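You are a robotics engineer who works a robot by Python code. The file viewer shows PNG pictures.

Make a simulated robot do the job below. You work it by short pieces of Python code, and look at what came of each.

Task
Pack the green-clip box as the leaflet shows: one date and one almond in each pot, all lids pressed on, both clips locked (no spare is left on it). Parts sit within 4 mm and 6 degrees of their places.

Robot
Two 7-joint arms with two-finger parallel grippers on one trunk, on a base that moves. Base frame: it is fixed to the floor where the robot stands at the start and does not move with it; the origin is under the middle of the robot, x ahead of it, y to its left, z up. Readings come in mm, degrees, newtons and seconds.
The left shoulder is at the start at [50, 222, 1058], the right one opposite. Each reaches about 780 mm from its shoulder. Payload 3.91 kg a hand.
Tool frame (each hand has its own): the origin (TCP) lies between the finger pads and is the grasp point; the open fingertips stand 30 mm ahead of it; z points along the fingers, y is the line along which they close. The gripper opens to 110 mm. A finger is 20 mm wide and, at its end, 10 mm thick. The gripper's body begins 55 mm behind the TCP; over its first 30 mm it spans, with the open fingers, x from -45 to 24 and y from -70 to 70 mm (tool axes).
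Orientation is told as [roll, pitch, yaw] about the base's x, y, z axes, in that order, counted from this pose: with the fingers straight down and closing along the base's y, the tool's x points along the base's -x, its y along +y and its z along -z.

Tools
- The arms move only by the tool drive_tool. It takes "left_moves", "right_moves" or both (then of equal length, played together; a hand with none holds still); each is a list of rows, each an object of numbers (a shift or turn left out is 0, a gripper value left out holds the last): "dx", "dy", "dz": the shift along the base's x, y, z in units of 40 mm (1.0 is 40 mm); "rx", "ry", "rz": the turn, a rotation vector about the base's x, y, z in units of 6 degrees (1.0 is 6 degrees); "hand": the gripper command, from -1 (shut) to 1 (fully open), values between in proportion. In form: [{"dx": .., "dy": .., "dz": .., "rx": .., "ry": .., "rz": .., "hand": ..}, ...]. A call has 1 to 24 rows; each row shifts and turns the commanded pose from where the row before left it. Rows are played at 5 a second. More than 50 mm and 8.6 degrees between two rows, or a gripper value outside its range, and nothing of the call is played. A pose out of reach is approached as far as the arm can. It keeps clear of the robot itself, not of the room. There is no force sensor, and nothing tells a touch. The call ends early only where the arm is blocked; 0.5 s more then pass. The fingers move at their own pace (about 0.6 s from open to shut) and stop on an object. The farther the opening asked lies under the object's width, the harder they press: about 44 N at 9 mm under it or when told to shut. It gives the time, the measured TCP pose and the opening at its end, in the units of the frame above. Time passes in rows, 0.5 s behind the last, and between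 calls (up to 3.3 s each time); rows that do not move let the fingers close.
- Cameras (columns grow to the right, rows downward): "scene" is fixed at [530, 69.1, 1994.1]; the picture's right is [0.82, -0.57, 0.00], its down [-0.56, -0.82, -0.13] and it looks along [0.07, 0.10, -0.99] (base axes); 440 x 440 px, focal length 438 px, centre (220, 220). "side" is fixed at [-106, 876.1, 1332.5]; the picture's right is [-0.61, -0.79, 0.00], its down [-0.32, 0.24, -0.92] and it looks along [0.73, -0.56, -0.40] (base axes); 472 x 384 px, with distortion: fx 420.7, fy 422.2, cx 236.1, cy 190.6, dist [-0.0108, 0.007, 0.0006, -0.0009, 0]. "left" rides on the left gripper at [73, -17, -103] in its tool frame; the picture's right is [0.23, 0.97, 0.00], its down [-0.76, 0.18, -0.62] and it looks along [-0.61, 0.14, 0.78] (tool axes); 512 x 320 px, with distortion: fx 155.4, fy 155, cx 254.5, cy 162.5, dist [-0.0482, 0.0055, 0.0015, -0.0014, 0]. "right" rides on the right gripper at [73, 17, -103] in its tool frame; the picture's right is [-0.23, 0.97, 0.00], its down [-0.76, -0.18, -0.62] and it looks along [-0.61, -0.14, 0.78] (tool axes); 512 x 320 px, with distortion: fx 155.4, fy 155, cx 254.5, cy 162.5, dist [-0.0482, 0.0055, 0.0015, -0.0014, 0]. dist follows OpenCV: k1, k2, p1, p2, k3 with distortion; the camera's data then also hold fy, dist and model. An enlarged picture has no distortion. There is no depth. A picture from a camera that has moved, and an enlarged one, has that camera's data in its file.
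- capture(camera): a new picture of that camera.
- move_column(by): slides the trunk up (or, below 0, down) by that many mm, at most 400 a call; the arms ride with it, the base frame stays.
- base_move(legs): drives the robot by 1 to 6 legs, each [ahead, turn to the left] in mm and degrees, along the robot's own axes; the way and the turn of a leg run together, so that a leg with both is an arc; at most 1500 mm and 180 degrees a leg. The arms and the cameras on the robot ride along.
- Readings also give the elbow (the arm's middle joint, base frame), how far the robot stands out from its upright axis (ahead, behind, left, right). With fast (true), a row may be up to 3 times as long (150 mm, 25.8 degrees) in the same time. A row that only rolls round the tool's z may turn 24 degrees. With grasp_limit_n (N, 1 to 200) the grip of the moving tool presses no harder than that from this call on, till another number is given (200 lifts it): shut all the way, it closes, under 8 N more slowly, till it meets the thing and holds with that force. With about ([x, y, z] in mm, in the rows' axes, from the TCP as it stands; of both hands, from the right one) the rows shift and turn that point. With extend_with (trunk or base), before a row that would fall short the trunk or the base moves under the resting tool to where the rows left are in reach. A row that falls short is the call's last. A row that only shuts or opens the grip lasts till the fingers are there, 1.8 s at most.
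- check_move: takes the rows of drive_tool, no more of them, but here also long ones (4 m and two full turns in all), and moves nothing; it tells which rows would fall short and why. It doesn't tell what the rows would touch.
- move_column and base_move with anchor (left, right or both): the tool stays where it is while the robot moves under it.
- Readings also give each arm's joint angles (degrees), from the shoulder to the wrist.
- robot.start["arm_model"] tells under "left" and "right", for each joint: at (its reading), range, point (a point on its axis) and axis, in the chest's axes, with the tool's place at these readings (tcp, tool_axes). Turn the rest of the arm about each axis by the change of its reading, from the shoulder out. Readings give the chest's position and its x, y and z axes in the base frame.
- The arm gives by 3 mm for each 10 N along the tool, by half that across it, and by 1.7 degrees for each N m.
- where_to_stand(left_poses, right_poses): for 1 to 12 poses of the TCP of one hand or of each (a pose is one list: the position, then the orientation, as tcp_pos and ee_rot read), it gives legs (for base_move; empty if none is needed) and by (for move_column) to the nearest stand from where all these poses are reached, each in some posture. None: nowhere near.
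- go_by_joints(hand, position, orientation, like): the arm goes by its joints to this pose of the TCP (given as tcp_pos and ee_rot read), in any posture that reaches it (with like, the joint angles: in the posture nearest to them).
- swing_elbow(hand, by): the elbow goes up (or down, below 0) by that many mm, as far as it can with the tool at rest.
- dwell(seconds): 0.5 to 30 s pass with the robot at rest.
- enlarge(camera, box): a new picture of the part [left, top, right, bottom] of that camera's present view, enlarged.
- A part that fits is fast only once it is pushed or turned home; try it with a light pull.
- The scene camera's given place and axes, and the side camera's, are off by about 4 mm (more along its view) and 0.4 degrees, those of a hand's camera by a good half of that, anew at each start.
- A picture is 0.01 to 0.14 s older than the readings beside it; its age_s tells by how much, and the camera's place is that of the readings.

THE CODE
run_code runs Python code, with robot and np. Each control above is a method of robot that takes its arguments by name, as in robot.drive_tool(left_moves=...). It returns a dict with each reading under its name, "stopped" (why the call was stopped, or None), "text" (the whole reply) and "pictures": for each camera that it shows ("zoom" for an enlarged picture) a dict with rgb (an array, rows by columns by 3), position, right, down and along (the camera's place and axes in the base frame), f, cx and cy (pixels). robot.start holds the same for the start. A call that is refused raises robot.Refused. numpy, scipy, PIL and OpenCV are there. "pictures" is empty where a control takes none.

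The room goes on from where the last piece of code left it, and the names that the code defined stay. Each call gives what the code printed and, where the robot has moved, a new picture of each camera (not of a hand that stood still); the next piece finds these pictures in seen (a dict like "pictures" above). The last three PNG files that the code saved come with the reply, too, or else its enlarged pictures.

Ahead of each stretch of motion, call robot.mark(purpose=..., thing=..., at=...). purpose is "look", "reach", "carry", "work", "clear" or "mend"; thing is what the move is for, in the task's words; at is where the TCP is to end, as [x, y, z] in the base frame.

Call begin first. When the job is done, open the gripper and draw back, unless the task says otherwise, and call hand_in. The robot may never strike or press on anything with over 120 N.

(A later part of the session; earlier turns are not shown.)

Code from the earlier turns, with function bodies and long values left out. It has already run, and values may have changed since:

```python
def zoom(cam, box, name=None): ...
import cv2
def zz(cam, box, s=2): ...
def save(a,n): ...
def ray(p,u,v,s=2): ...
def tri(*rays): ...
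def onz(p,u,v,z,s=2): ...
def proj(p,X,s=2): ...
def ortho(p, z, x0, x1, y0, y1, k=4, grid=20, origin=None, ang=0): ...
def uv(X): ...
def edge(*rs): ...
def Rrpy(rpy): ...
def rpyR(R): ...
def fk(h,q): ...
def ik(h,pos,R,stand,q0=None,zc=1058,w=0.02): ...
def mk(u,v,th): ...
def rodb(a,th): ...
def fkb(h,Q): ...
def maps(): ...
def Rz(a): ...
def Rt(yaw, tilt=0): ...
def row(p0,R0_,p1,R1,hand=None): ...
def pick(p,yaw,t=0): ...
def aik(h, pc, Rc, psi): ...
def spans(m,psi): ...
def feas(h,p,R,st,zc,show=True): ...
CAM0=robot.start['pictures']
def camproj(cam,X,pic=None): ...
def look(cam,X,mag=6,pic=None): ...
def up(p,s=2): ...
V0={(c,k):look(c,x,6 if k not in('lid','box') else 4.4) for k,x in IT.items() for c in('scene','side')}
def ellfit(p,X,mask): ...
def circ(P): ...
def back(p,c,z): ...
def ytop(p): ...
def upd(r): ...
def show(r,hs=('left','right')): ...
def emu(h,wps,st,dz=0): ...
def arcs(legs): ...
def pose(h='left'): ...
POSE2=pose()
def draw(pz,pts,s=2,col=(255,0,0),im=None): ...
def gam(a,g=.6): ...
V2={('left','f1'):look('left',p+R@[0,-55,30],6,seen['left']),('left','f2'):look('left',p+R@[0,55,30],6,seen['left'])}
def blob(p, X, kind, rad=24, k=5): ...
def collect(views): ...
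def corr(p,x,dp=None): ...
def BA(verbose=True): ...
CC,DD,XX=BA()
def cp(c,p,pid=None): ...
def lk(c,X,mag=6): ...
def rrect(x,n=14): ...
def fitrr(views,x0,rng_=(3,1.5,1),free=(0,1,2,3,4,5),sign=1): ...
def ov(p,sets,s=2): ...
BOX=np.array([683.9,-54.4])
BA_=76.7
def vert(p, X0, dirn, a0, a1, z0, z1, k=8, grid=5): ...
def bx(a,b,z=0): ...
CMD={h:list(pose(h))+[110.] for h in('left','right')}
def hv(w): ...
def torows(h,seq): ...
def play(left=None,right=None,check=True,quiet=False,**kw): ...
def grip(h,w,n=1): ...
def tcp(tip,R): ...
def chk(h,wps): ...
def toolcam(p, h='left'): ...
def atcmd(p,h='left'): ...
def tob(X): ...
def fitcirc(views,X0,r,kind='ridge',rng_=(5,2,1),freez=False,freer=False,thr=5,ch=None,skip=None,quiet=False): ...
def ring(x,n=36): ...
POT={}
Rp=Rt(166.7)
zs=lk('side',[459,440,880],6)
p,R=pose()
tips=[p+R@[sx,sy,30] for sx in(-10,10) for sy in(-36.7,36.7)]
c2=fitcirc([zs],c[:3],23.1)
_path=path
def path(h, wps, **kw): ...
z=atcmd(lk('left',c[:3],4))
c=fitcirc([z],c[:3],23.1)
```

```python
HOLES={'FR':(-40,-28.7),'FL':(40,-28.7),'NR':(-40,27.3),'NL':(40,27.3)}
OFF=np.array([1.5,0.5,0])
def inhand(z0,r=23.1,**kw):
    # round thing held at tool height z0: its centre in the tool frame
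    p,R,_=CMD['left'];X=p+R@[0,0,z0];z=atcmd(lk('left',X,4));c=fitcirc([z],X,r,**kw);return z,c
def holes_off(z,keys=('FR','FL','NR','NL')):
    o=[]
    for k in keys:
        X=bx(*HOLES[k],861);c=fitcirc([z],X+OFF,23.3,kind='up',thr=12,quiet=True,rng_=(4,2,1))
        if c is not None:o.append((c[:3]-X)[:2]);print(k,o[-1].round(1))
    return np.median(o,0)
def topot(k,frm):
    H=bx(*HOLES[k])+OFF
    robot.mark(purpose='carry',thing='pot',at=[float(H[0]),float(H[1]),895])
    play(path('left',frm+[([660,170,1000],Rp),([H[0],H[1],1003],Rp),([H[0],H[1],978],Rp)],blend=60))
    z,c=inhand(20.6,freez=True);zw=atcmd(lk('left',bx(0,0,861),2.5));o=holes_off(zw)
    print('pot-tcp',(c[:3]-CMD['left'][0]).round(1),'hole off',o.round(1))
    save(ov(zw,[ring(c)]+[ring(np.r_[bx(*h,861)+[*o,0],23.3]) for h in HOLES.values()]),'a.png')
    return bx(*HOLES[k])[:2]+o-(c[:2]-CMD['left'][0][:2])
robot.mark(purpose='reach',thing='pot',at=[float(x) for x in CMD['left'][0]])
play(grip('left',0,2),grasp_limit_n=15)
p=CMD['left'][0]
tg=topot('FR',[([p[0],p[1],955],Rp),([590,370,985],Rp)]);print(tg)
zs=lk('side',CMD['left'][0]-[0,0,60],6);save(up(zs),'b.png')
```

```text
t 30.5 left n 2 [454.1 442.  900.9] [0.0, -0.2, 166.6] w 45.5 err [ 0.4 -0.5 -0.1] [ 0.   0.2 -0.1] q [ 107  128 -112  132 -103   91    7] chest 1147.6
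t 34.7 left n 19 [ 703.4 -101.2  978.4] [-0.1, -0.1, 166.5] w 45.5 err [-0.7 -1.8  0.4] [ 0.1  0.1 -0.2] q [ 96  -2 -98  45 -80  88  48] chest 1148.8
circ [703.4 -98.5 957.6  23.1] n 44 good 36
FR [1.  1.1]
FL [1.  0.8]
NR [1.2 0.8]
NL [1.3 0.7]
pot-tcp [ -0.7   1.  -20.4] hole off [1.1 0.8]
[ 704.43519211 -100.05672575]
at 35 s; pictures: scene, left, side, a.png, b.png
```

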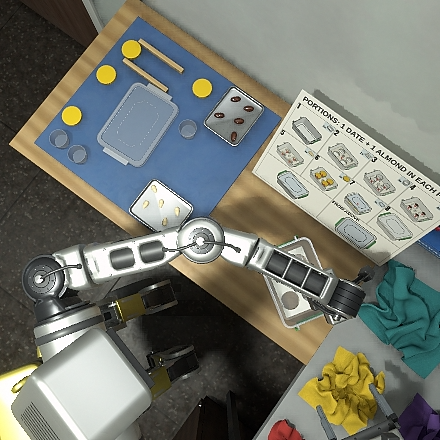

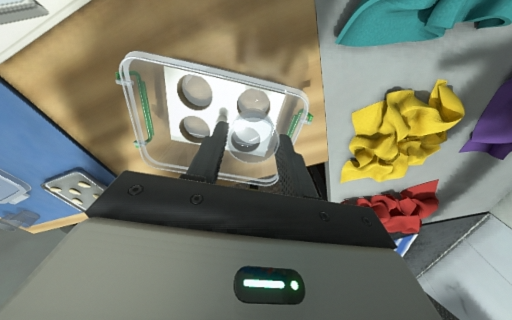

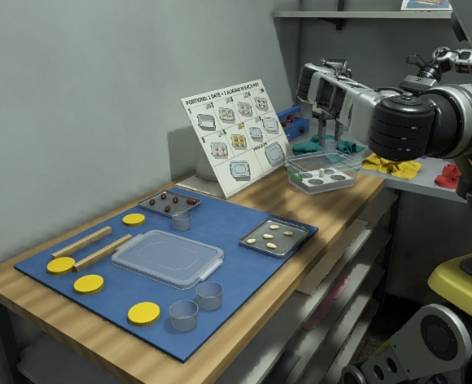

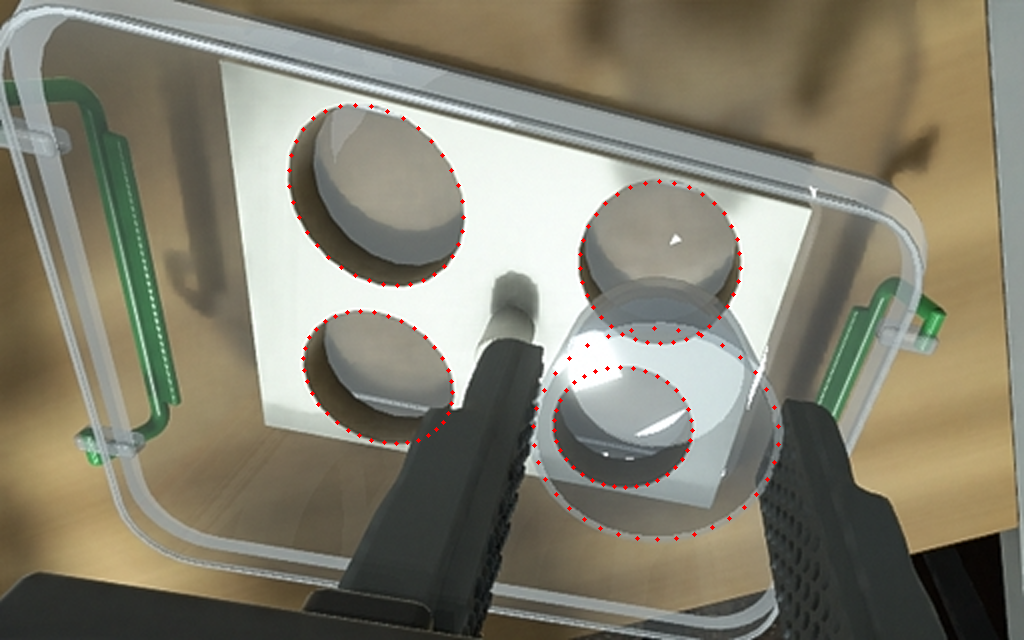

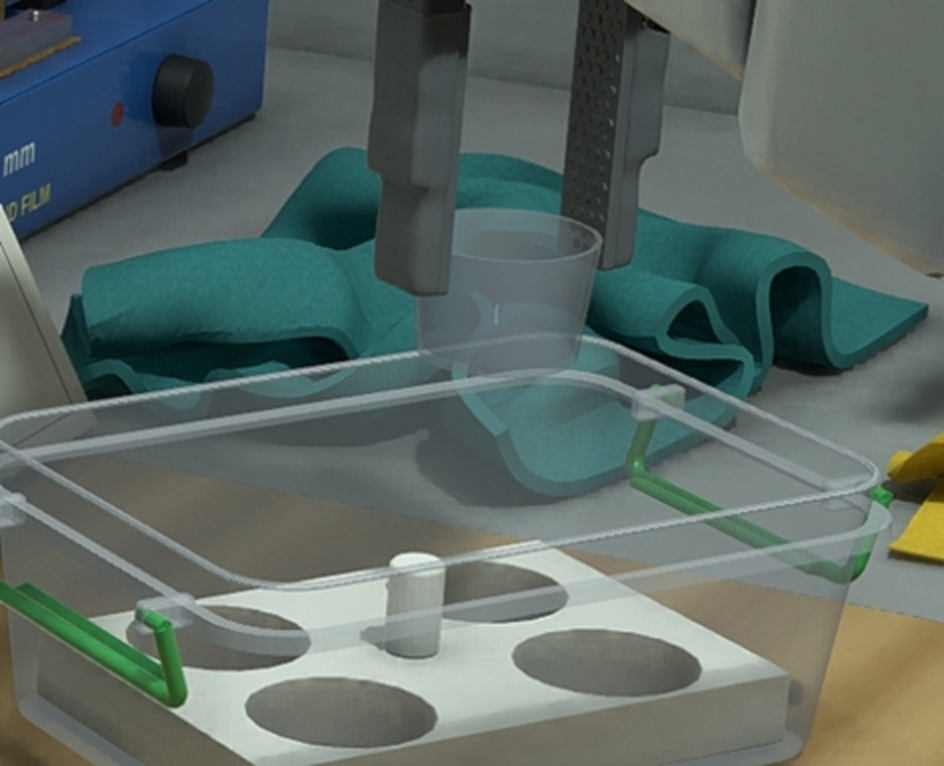

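```python
play(path('left',[([*tg,950],Rp),([*tg,895],Rp)],vmax=22,vend=4))
z,c=inhand(20.6,freez=True);save(ov(z,[ring(c)]),'a.png')
zs=lk('side',bx(0,0,870),5);save(up(zs),'b.png')
```

```text
t 36.1 left n 5 [ 704.2 -100.3  895.4] [-0.1, -0.1, 166.6] w 45.5 err [-0.2 -0.2  0.4] [ 0.1  0.1 -0.1] q [  87   -3 -101   43  -84   81   47] chest 1148.8
circ [703.8 -99.5 873.5  23.1] n 36 good 26
at 36 s; pictures: scene, left, side, a.png, b.png
```

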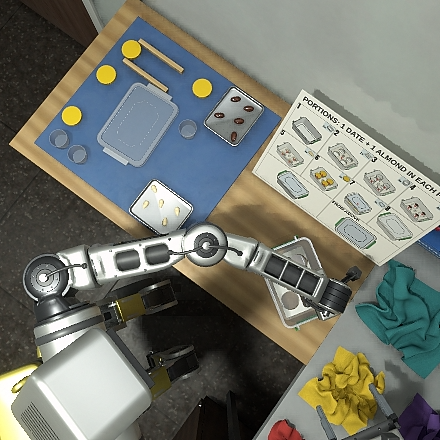

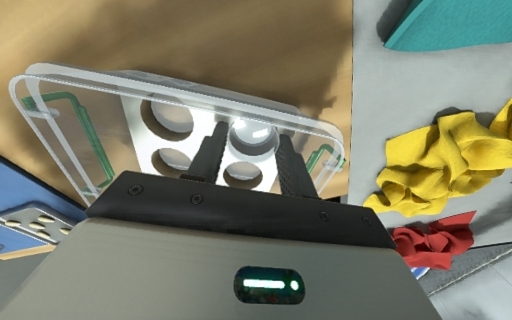

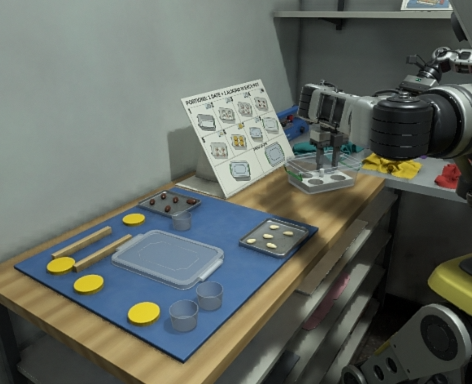

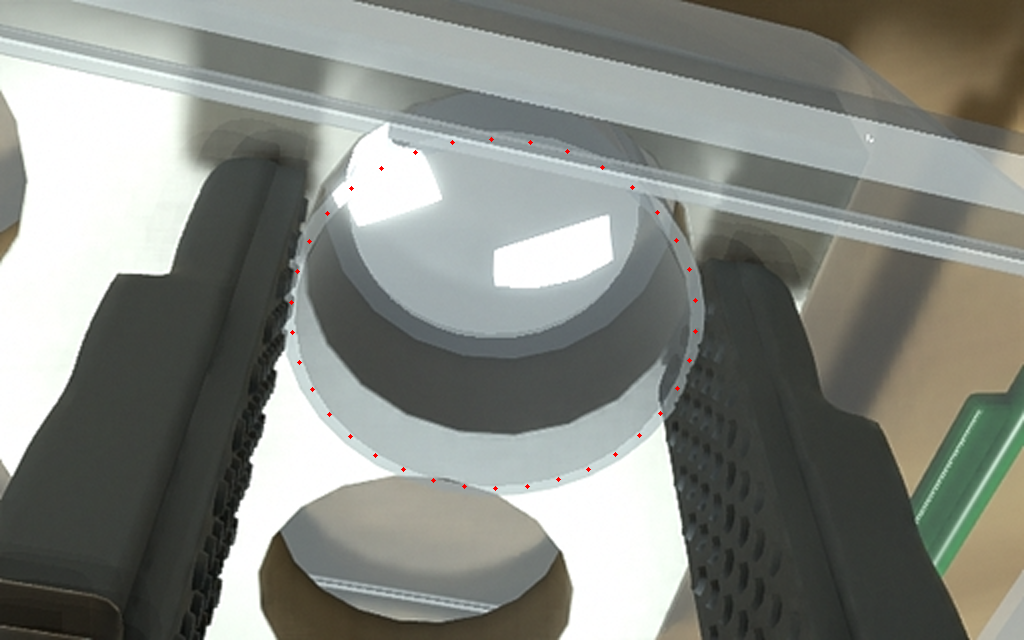

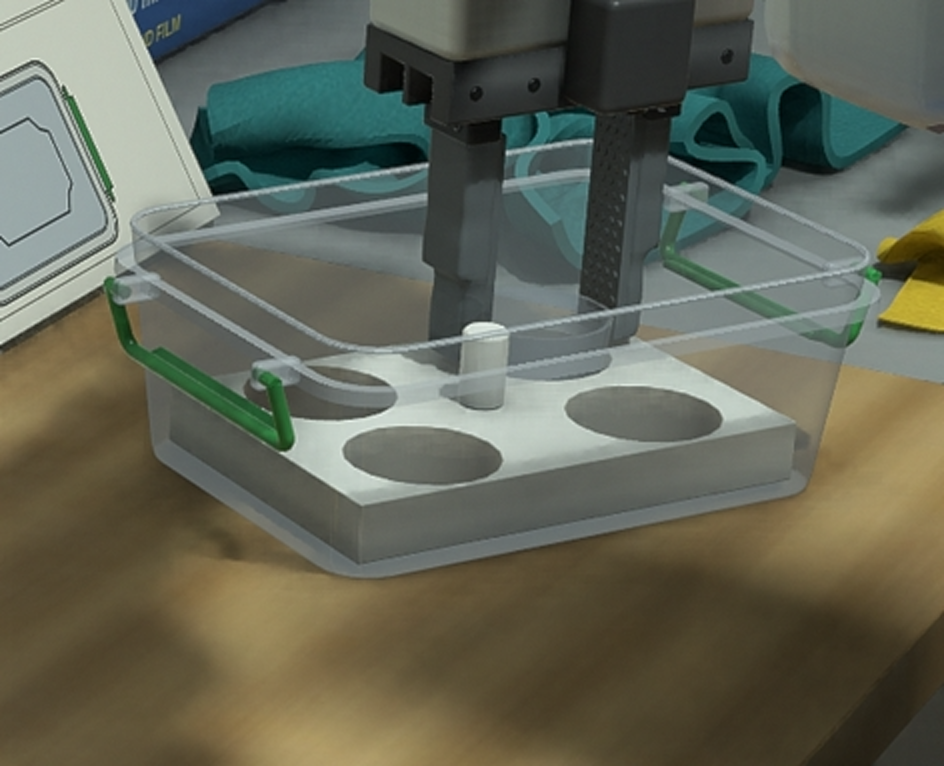

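```python
def leave_to_pot(k,R,via):
    X=POT[k];p=CMD['left'][0]
    robot.mark(purpose='clear',thing='pot',at=[float(p[0]),float(p[1]),975])
    play(grip('left',56,1))
    robot.mark(purpose='reach',thing='pot',at=[float(X[0]),float(X[1]),901])
    play(path('left',[([p[0],p[1],990],Rp,56),([660,170,985],Rp,56)]+via+[([X[0],X[1],970],R,68),([X[0],X[1],932],R,68)],blend=50),grasp_limit_n=200)
    z=atcmd(lk('left',X[:3],4));c=fitcirc([z],X[:3],23.1);save(ov(z,[ring(c)]),'a.png');print('off',(c-X).round(1));return c
RB=Rt(150)
c=leave_to_pot('potB',RB,[([590,390,975],Rt(160),68)])
zc=lk('scene',bx(0,0,860),4.4);save(ortho(zc,874,-110,110,-80,80,k=4,grid=10,origin=BOX,ang=BA_),'c.png')
```

```text
t 36.7 left n 1 [ 704.1 -100.4  895.3] [-0.1, -0.1, 166.6] w 55.6 err [-0.3 -0.3  0.3] [ 0.1  0.1 -0.1] q [  87   -4 -101   43  -84   81   47] chest 1148.8
t 41.6 left n 22 [407.6 541.4 931.7] [0.0, -0.2, 149.7] w 67.8 err [-0.5 -0.9 -0.3] [ 0.1  0.2 -0.3] q [ 98 138 -97 120 -96  92 -34] chest 1147.4
circ [408.6 542.4 880.5  23.1] n 72 good 72
off [0.6 0.1 0.  0. ]
at 42 s; pictures: scene, left, side, a.png, c.png
```

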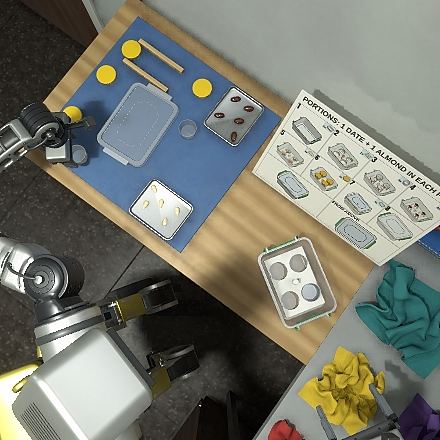

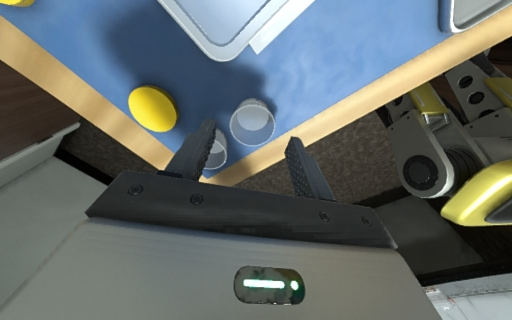

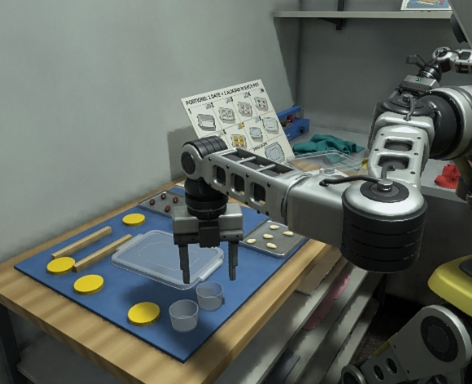

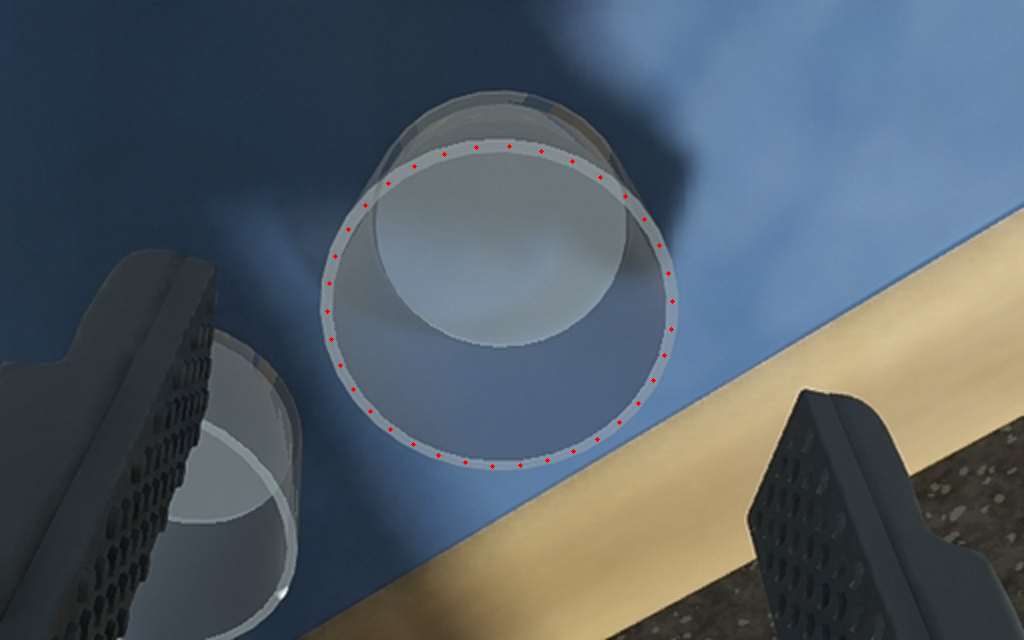

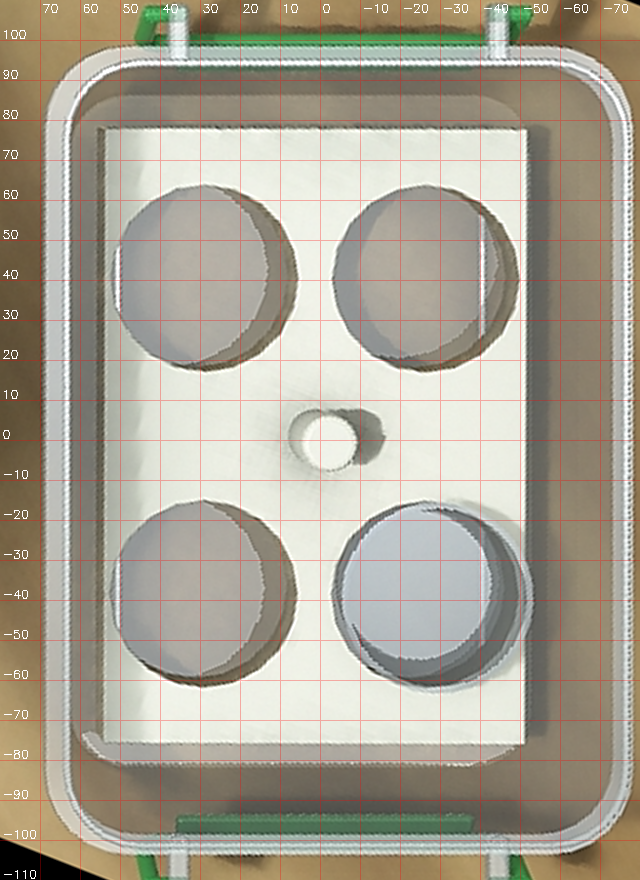

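```python
def take_pot(c,R):
    play(path('left',[([c[0],c[1],901],R,60)],vmax=16))
    play(grip('left',0,1),grasp_limit_n=15)
take_pot(c,RB)
p=CMD['left'][0]
tg=topot('FL',[([p[0],p[1],965],RB),([590,390,985],Rt(160))]);print(tg)
```

```text
t 42.5 left n 3 [406.8 542.4 900.8] [0.0, -0.2, 149.7] w 59.7 err [-1.8  0.  -0.2] [ 0.1  0.2 -0.3] q [  99  138 -104  119 -100   87  -34] chest 1149.2
t 43.9 left n 1 [406.9 542.3 901. ] [0.0, -0.2, 149.7] w 45.5 err [-1.7 -0.1  0. ] [ 0.1  0.2 -0.3] q [  99  138 -104  119 -100   87  -34] chest 1149.2
t 48.3 left n 20 [721.  -22.7 977.1] [-0.1, 0.1, 166.4] w 45.7 err [-1.5 -1.1 -0.9] [ 0.1 -0.1 -0.3] q [ 94  13 -94  61 -85  90  48] chest 1148.1
circ [723.  -22.6 958.1  23.1] n 48 good 39
FR [ 2.2 -2.2]
FL [ 1.3 -1.9]
NR [ 1.8 -3. ]
NL [ 0.9 -2.1]
pot-tcp [  0.5  -1.1 -19.9] hole off [ 1.5 -2.2]
[722.08725409 -23.16180374]
at 48 s; pictures: scene, left, side, a.png
```

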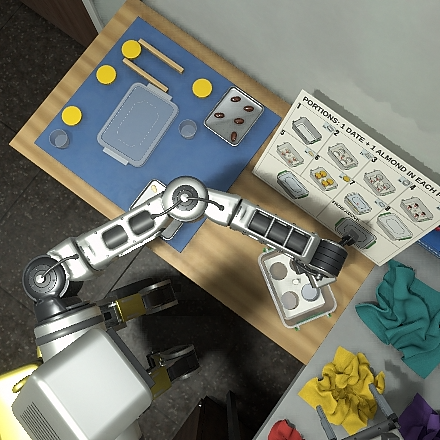

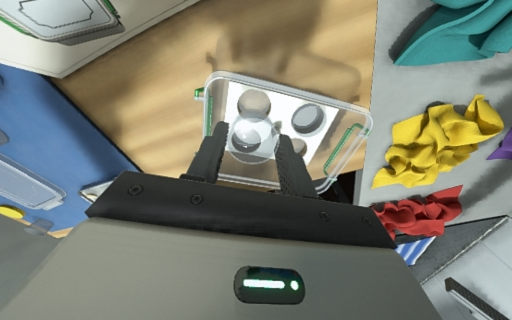

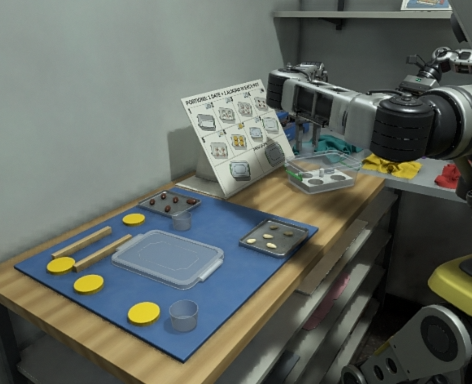

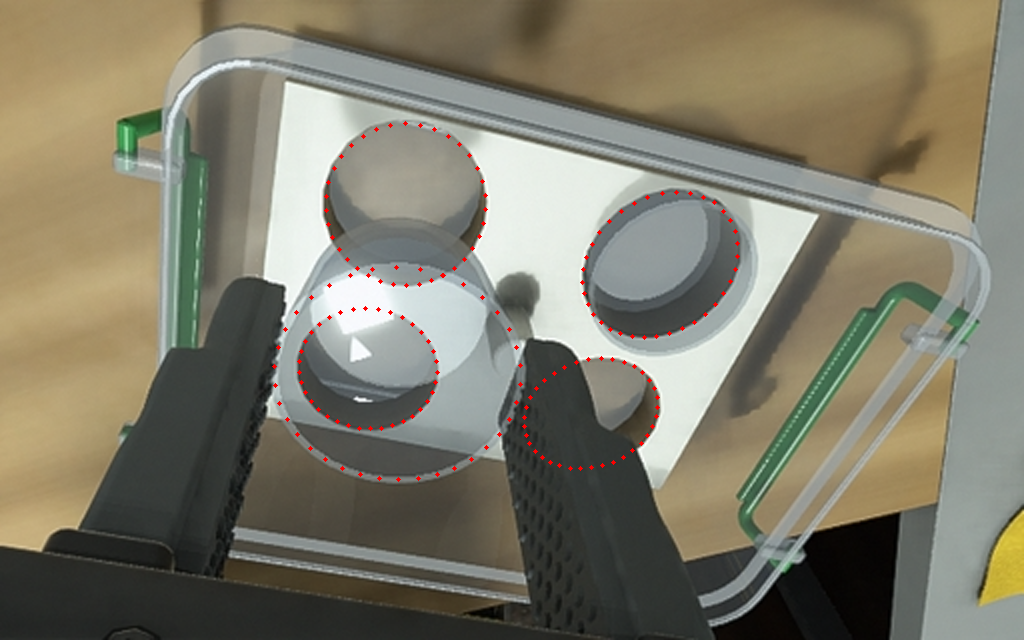

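```python
TC={}
for h in('left','right'):
    P_,R_=np.array(robot.start[h+'_tcp_pos']),Rrpy(robot.start[h+'_ee_rot']);p=cp(h,CAM0[h]);TC[h]={k:R_.T@(p[k]-(P_ if k=='position' else 0)) for k in('position','right','down','along')};print(TC[h])
zt=lk('left',bx(0,0,861),2.5);print({k:toolcam(zt)[k].round(3) for k in TC['left']})
t_=cp('left',V2['left','f1']);print(POSE2[1].T@(t_['position']-POSE2[0]),POSE2[1].T@t_['along'],POSE2[1].T@t_['right'])
def atcmd(p,h='left'):
    t=TC[h];P_,R_,_=CMD[h];q=dict(p);q.update(position=P_+R_@t['position'],right=R_@t['right'],down=R_@t['down'],along=R_@t['along']);return q
z,c=inhand(20.6,freez=True);o=holes_off(atcmd(zt));print((c[:3]-CMD['left'][0]).round(1),o)
```

```text
{'position': array([ 69.7638831 , -14.97466902, -99.24906485]), 'right': array([ 0.2287546 ,  0.97345769, -0.00186721]), 'down': array([-0.76002882,  0.17738209, -0.62511568]), 'along': array([-0.60819865,  0.14437389,  0.78044877])}
{'position': array([  68.15965725,   14.55375537, -100.26824437]), 'right': array([-0.22558605,  0.97420837, -0.00275576]), 'down': array([-0.76185421, -0.17807856, -0.62286212]), 'along': array([-0.60729776, -0.13838156,  0.78240501])}
{'position': array([ 72.772, -14.41 , -99.589]), 'right': array([ 0.228,  0.974, -0.001]), 'down': array([-0.761,  0.177, -0.625]), 'along': array([-0.608,  0.143,  0.781])}
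[ 71.05482608 -14.97655582 -98.40405561] [-0.60933538  0.14057853  0.78035409] [ 2.23801757e-01  9.74609271e-01 -8.57518669e-04]
circ [720.1 -21.6 957.8  23.1] n 48 good 39
FR [-0.5 -1.1]
FL [-1.5 -0.9]
NR [-0.9 -1.9]
NL [-1.8 -1.1]
[ -2.4   0.  -20.2] [-1.21920284 -1.10545491]
at 48 s; pictures: 237_zoom.png, 239_zoom.png
```

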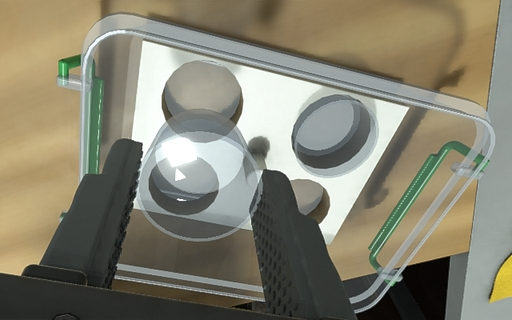

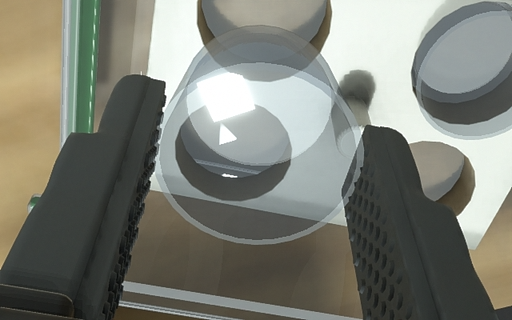

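```python
def setTC(h,pos,right,along):
    a=np.array(along)/np.linalg.norm(along);r=np.array(right)-a*(a@right);r/=np.linalg.norm(r);TC[h]=dict(position=np.array(pos),right=r,down=np.cross(a,r),along=a)
setTC('left',[71.2,-15.0,-98.8],[.2268,.974,-.001],[-.6085,.1427,.7806])
def seat_pot(tg):
    play(path('left',[([*tg,950],Rp),([*tg,895],Rp)],vmax=22,vend=4))
    e=pose()[0]-CMD['left'][0];assert e[2]<3,'not down'
    z,c=inhand(20.6,freez=True);save(ov(z,[ring(c)]),'b.png');assert c[2]<877
seat_pot(tg)
c=leave_to_pot('potC',Rp,[([590,400,975],Rp,62)])
zc=lk('scene',bx(0,0,860),4.4);save(ortho(zc,874,-110,110,-80,80,k=4,grid=10,origin=BOX,ang=BA_),'c.png')
```

```text
t 49.8 left n 5 [722.  -22.5 894.9] [-0.1, 0.2, 166.5] w 45.7 err [-0.1  0.7 -0.1] [ 0.1 -0.2 -0.2] q [ 86  12 -97  59 -89  82  48] chest 1148.1
circ [721.  -23.3 873.6  23.1] n 38 good 29
t 50.1 left n 1 [722.  -22.3 894.8] [-0.1, 0.2, 166.5] w 55.8 err [-0.1  0.9 -0.2] [ 0.1 -0.2 -0.2] q [ 86  12 -97  59 -89  82  48] chest 1148.1
t 54.9 left n 22 [390.3 604.6 931.5] [-0.1, 0.2, 166.5] w 67.4 err [-0.4 -0.8 -0.5] [ 0.1 -0.2 -0.2] q [ 98 139 -95 108 -96  92 -30] chest 1144.8
circ [389.9 605.9 880.5  23.1] n 71 good 70
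off [-0.7  0.5  0.   0. ]
at 55 s; pictures: scene, left, side, b.png, a.png, c.png
```

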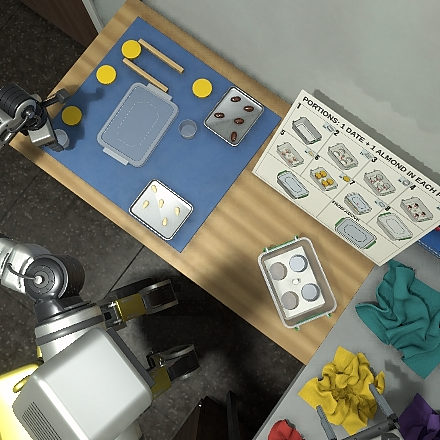

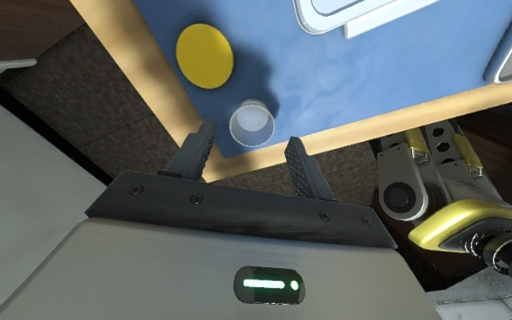

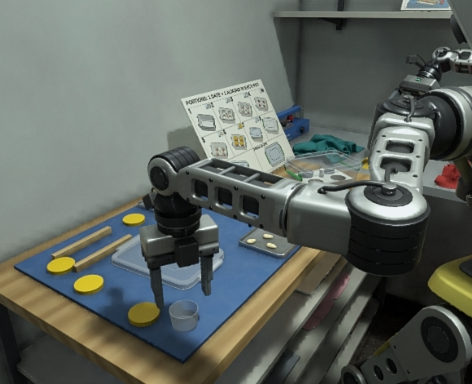

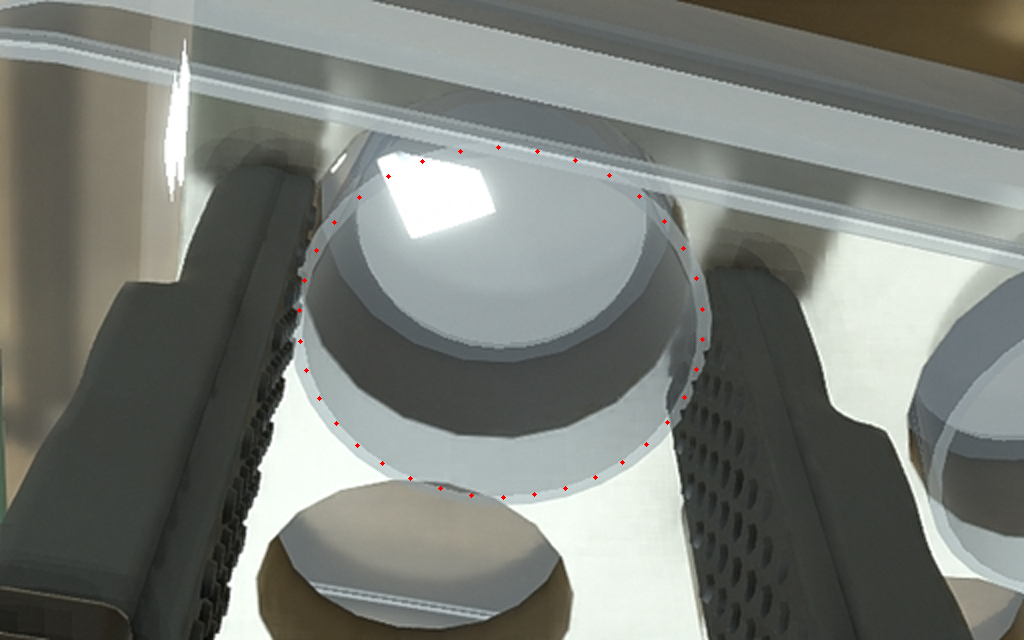

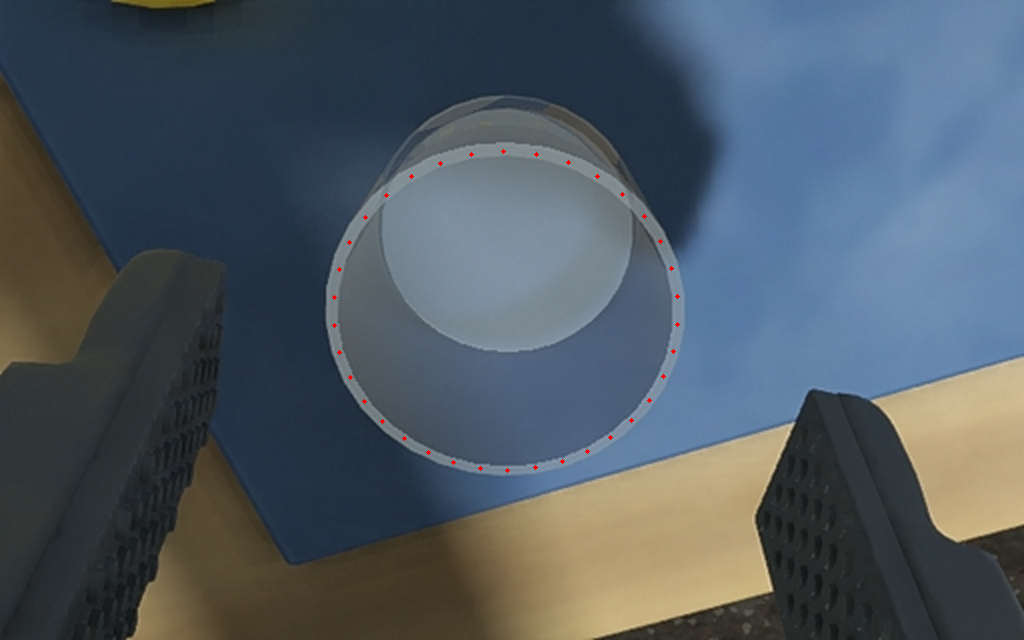

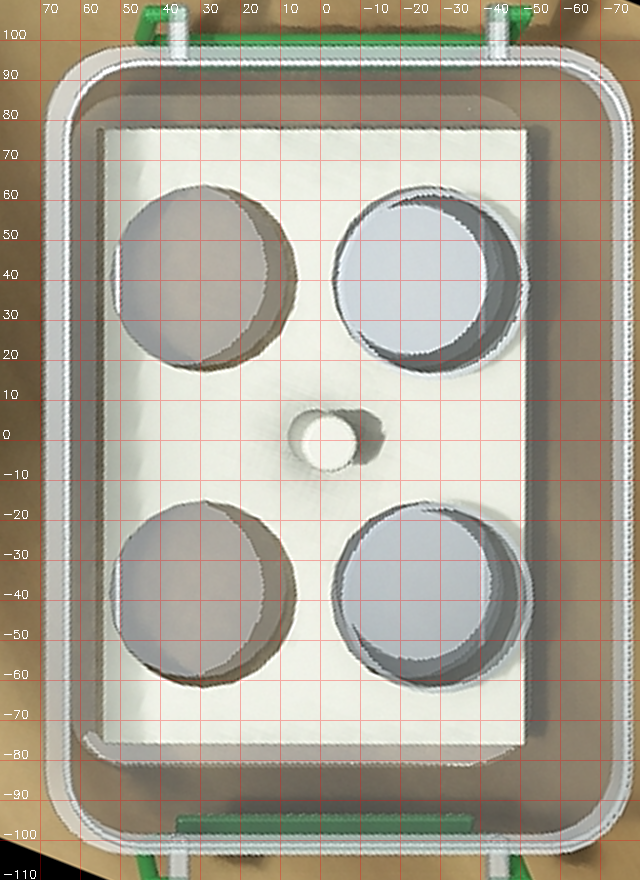

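```python
OFF=np.array([.7,0,0])
take_pot(c,Rp)
p=CMD['left'][0]
tg=topot('NR',[([p[0],p[1],965],Rp),([590,400,985],Rp)]);print(tg,CMD['left'][0])
```

```text
t 55.9 left n 3 [390.5 606.1 900.7] [-0.1, 0.2, 166.5] w 59.8 err [ 0.6  0.2 -0.3] [ 0.1 -0.2 -0.2] q [ 100  139 -102  107  -99   88  -31] chest 1146.6
t 57.2 left n 1 [390.7 606.  900.8] [-0.1, 0.2, 166.5] w 46.4 err [ 0.8  0.1 -0.2] [ 0.1 -0.2 -0.2] q [ 100  139 -101  107  -99   88  -31] chest 1146.5
t 62.0 left n 22 [647.5 -87.6 977.9] [-0.2, 0.2, 166.5] w 46.6 err [-1.3 -0.6 -0.1] [ 0.1 -0.2 -0.2] q [ 94   7 -92  70 -86  90  63] chest 1150.6
circ [649.2 -87.4 957.6  23.1] n 55 good 52
FR [ 0.8 -0.2]
FL [1.  0.4]
NR [ 1.4 -0.3]
NL [ 1.  -0.1]
pot-tcp [  0.4  -0.4 -20.4] hole off [ 1.  -0.2]
[648.77840941 -86.84014862] [648.83022729 -87.04679709 978.        ]
at 62 s; pictures: scene, left, side, a.png
```

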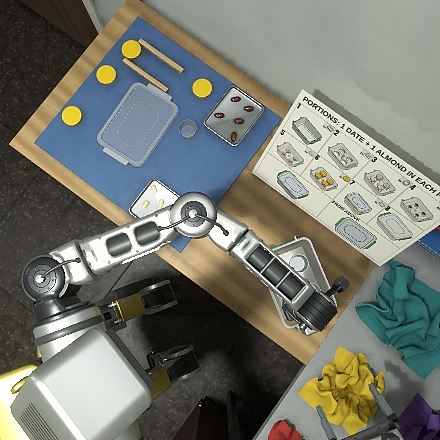

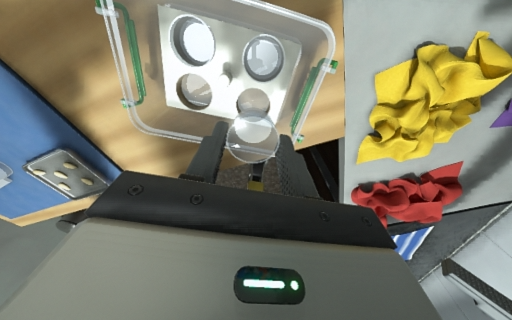

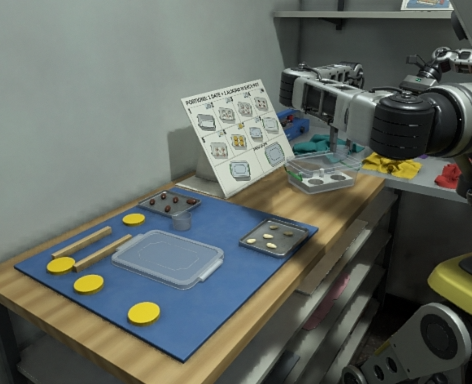

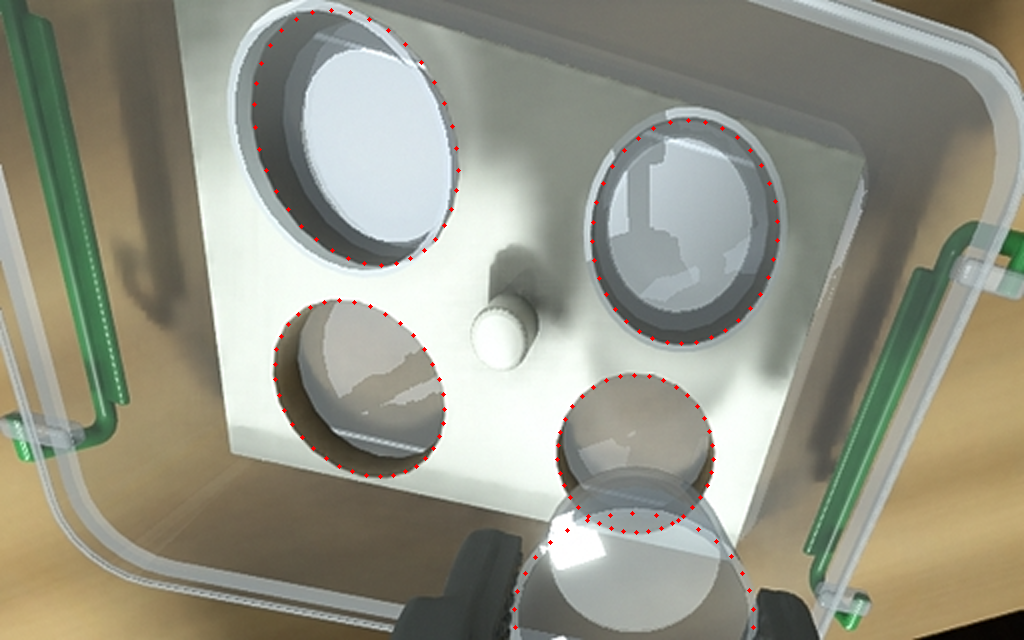

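```python
seat_pot(tg)
c=leave_to_pot('potD',Rp,[])
assert np.linalg.norm(c[:2]-POT['potD'][:2])<3
zc=lk('scene',bx(0,0,860),4.4);save(ortho(zc,874,-110,110,-80,80,k=4,grid=10,origin=BOX,ang=BA_),'c.png')
VD=[atcmd(lk('left',[800,400,860],3))]
take_pot(c,Rp)
p=CMD['left'][0]
tg=topot('NL',[([p[0],p[1],975],Rp)]);print(tg,CMD['left'][0])
```

```text
t 63.3 left n 5 [647.9 -87.2 894.5] [-0.2, 0.2, 166.5] w 46.6 err [-0.9 -0.4 -0.5] [ 0.1 -0.2 -0.2] q [ 86   6 -96  68 -92  82  63] chest 1150.6
circ [649.  -87.2 874.6  23.1] n 51 good 41
t 63.9 left n 1 [647.9 -87.2 894.6] [-0.2, 0.2, 166.5] w 55.7 err [-0.9 -0.4 -0.4] [ 0.1 -0.2 -0.2] q [ 86   6 -96  68 -92  82  63] chest 1150.6
t 67.8 left n 17 [685.  434.3 931. ] [-0.2, -0.2, 166.5] w 67.5 err [-1.2  0.2 -1. ] [ 0.2  0.1 -0.2] q [ 89  80 -94  86 -90  85   6] chest 1149.2
circ [687.4 434.4 880.7  23.1] n 56 good 54
off [1.2 0.3 0.  0.1]
t 68.7 left n 3 [687.6 433.5 901.3] [-0.2, -0.2, 166.5] w 59.4 err [ 0.2 -0.9  0.3] [ 0.2  0.1 -0.2] q [ 85  79 -95  85 -90  80   6] chest 1149.2
t 70.0 left n 1 [687.4 433.6 901.4] [0.0, 0.2, 166.5] w 46.9 err [ 0.  -0.8  0.4] [-0.  -0.2 -0.2] q [ 85  80 -95  85 -90  80   6] chest 1149.2
t 73.5 left n 15 [665.7 -10.4 980.2] [-0.1, 0.2, 166.5] w 46.9 err [-1.5 -1.2  2.2] [ 0.1 -0.2 -0.2] q [ 95  21 -94  81 -85  89  61] chest 1147.1
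circ [667.1  -9.5 957.4  23.1] n 54 good 54
FR [ 2.  -0.5]
FL [ 0.7 -1.8]
NR [ 1.9 -0.6]
NL [ 2.2 -0.6]
pot-tcp [ -0.1  -0.3 -20.6] hole off [ 2.  -0.6]
[668.61673932  -9.46661296] [667.23420626  -9.19248726 978.        ]
at 73 s; pictures: scene, left, side, b.png, c.png, a.png
```

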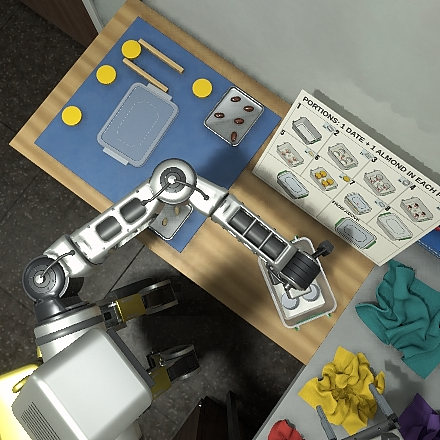

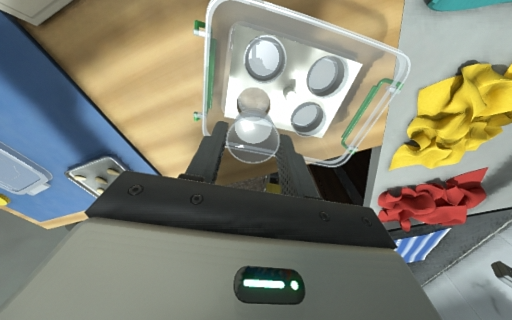

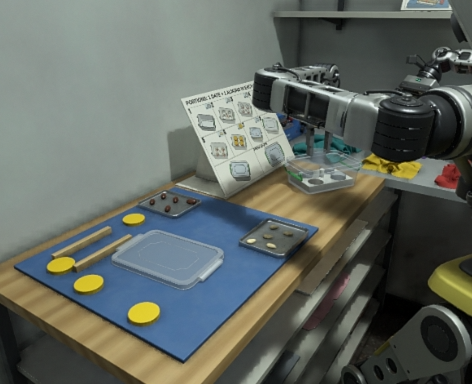

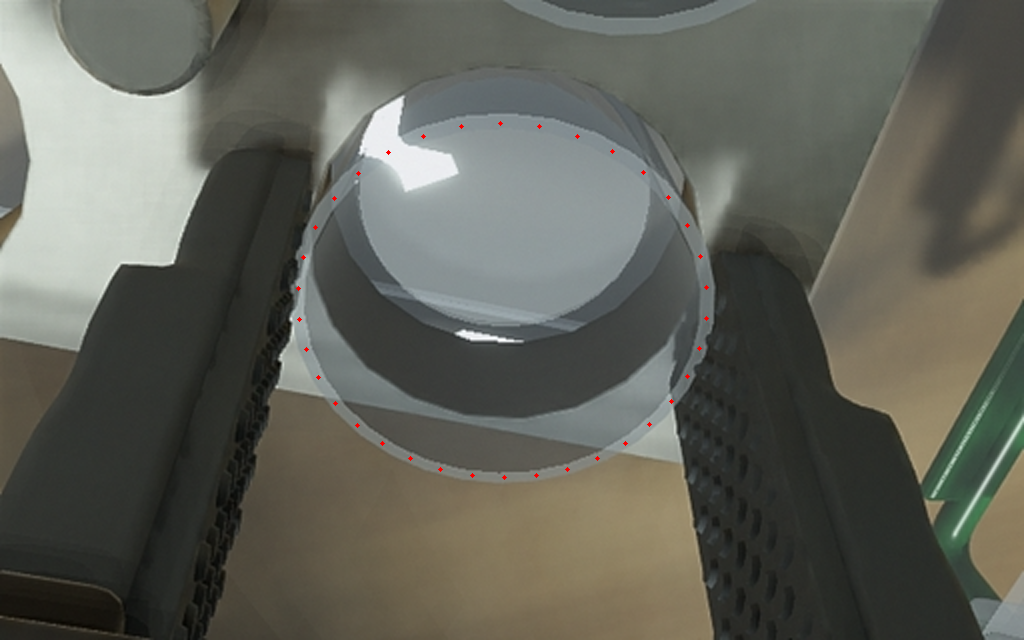

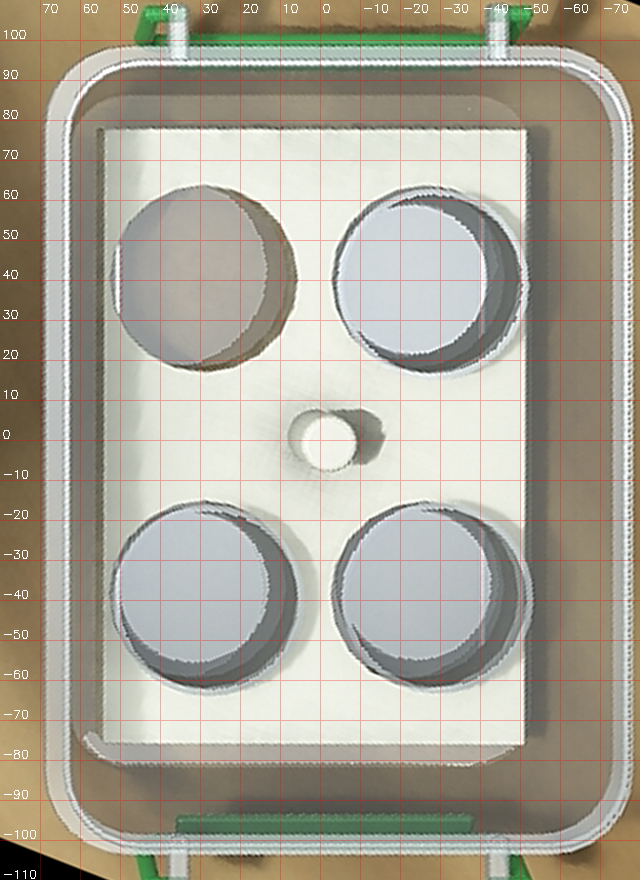

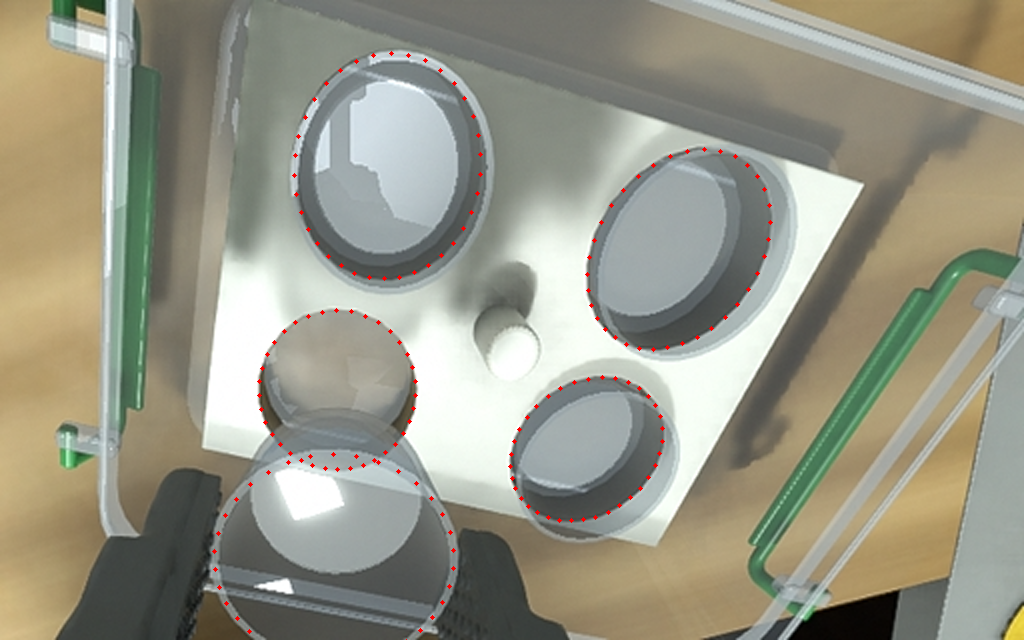

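```python
seat_pot(tg)
def fingers(im,X,yaw,w,x1,y1,k):
    for s in(-1,1):
        P=np.array([X[:2]+Rz(yaw)[:2,:2]@[a,s*b] for a,b in((-10,w/2),(10,w/2),(10,w/2+10),(-10,w/2+10))])
        cv2.polylines(im,[np.c_[(y1-P[:,1])*k,(x1-P[:,0])*k].astype('i4')],True,(0,255,0),1)
zd=lk('scene',[810,395,860],5);za=cp('scene',V0['scene','alm'])
GY={'d4':150,'d3':150,'d1':165,'d2':160,'d5':215,'a3':242,'a4':225,'a2':226,'a5':203,'a1':264}
im=ortho(zd,860,725,895,320,480,k=5,grid=10)
for n in('d1','d2','d3','d4','d5'):fingers(im,XX[n],GY[n],26,895,480,5)
save(im,'a.png')
im=ortho(za,858,430,590,220,390,k=5,grid=10)
for n in('a1','a2','a3','a4','a5'):fingers(im,XX[n],GY[n],24,590,390,5)
save(im,'b.png')
sd=cp('side',V0['side','dat']);sa=cp('side',V0['side','alm'])
save(np.vstack([vert(sd,XX['d4'],63,-50,50,840,880),vert(sa,XX['a2'],48,-50,50,840,880)]),'c.png')
```

```text
t 74.8 left n 5 [668.1 -10.6 894.9] [-0.1, 0.2, 166.5] w 46.9 err [-0.5 -1.1 -0.1] [ 0.1 -0.2 -0.2] q [ 87  20 -98  79 -91  81  60] chest 1147.2
circ [668.7  -9.8 874.6  23.1] n 45 good 41
at 75 s; pictures: scene, left, side, a.png, b.png, c.png
```

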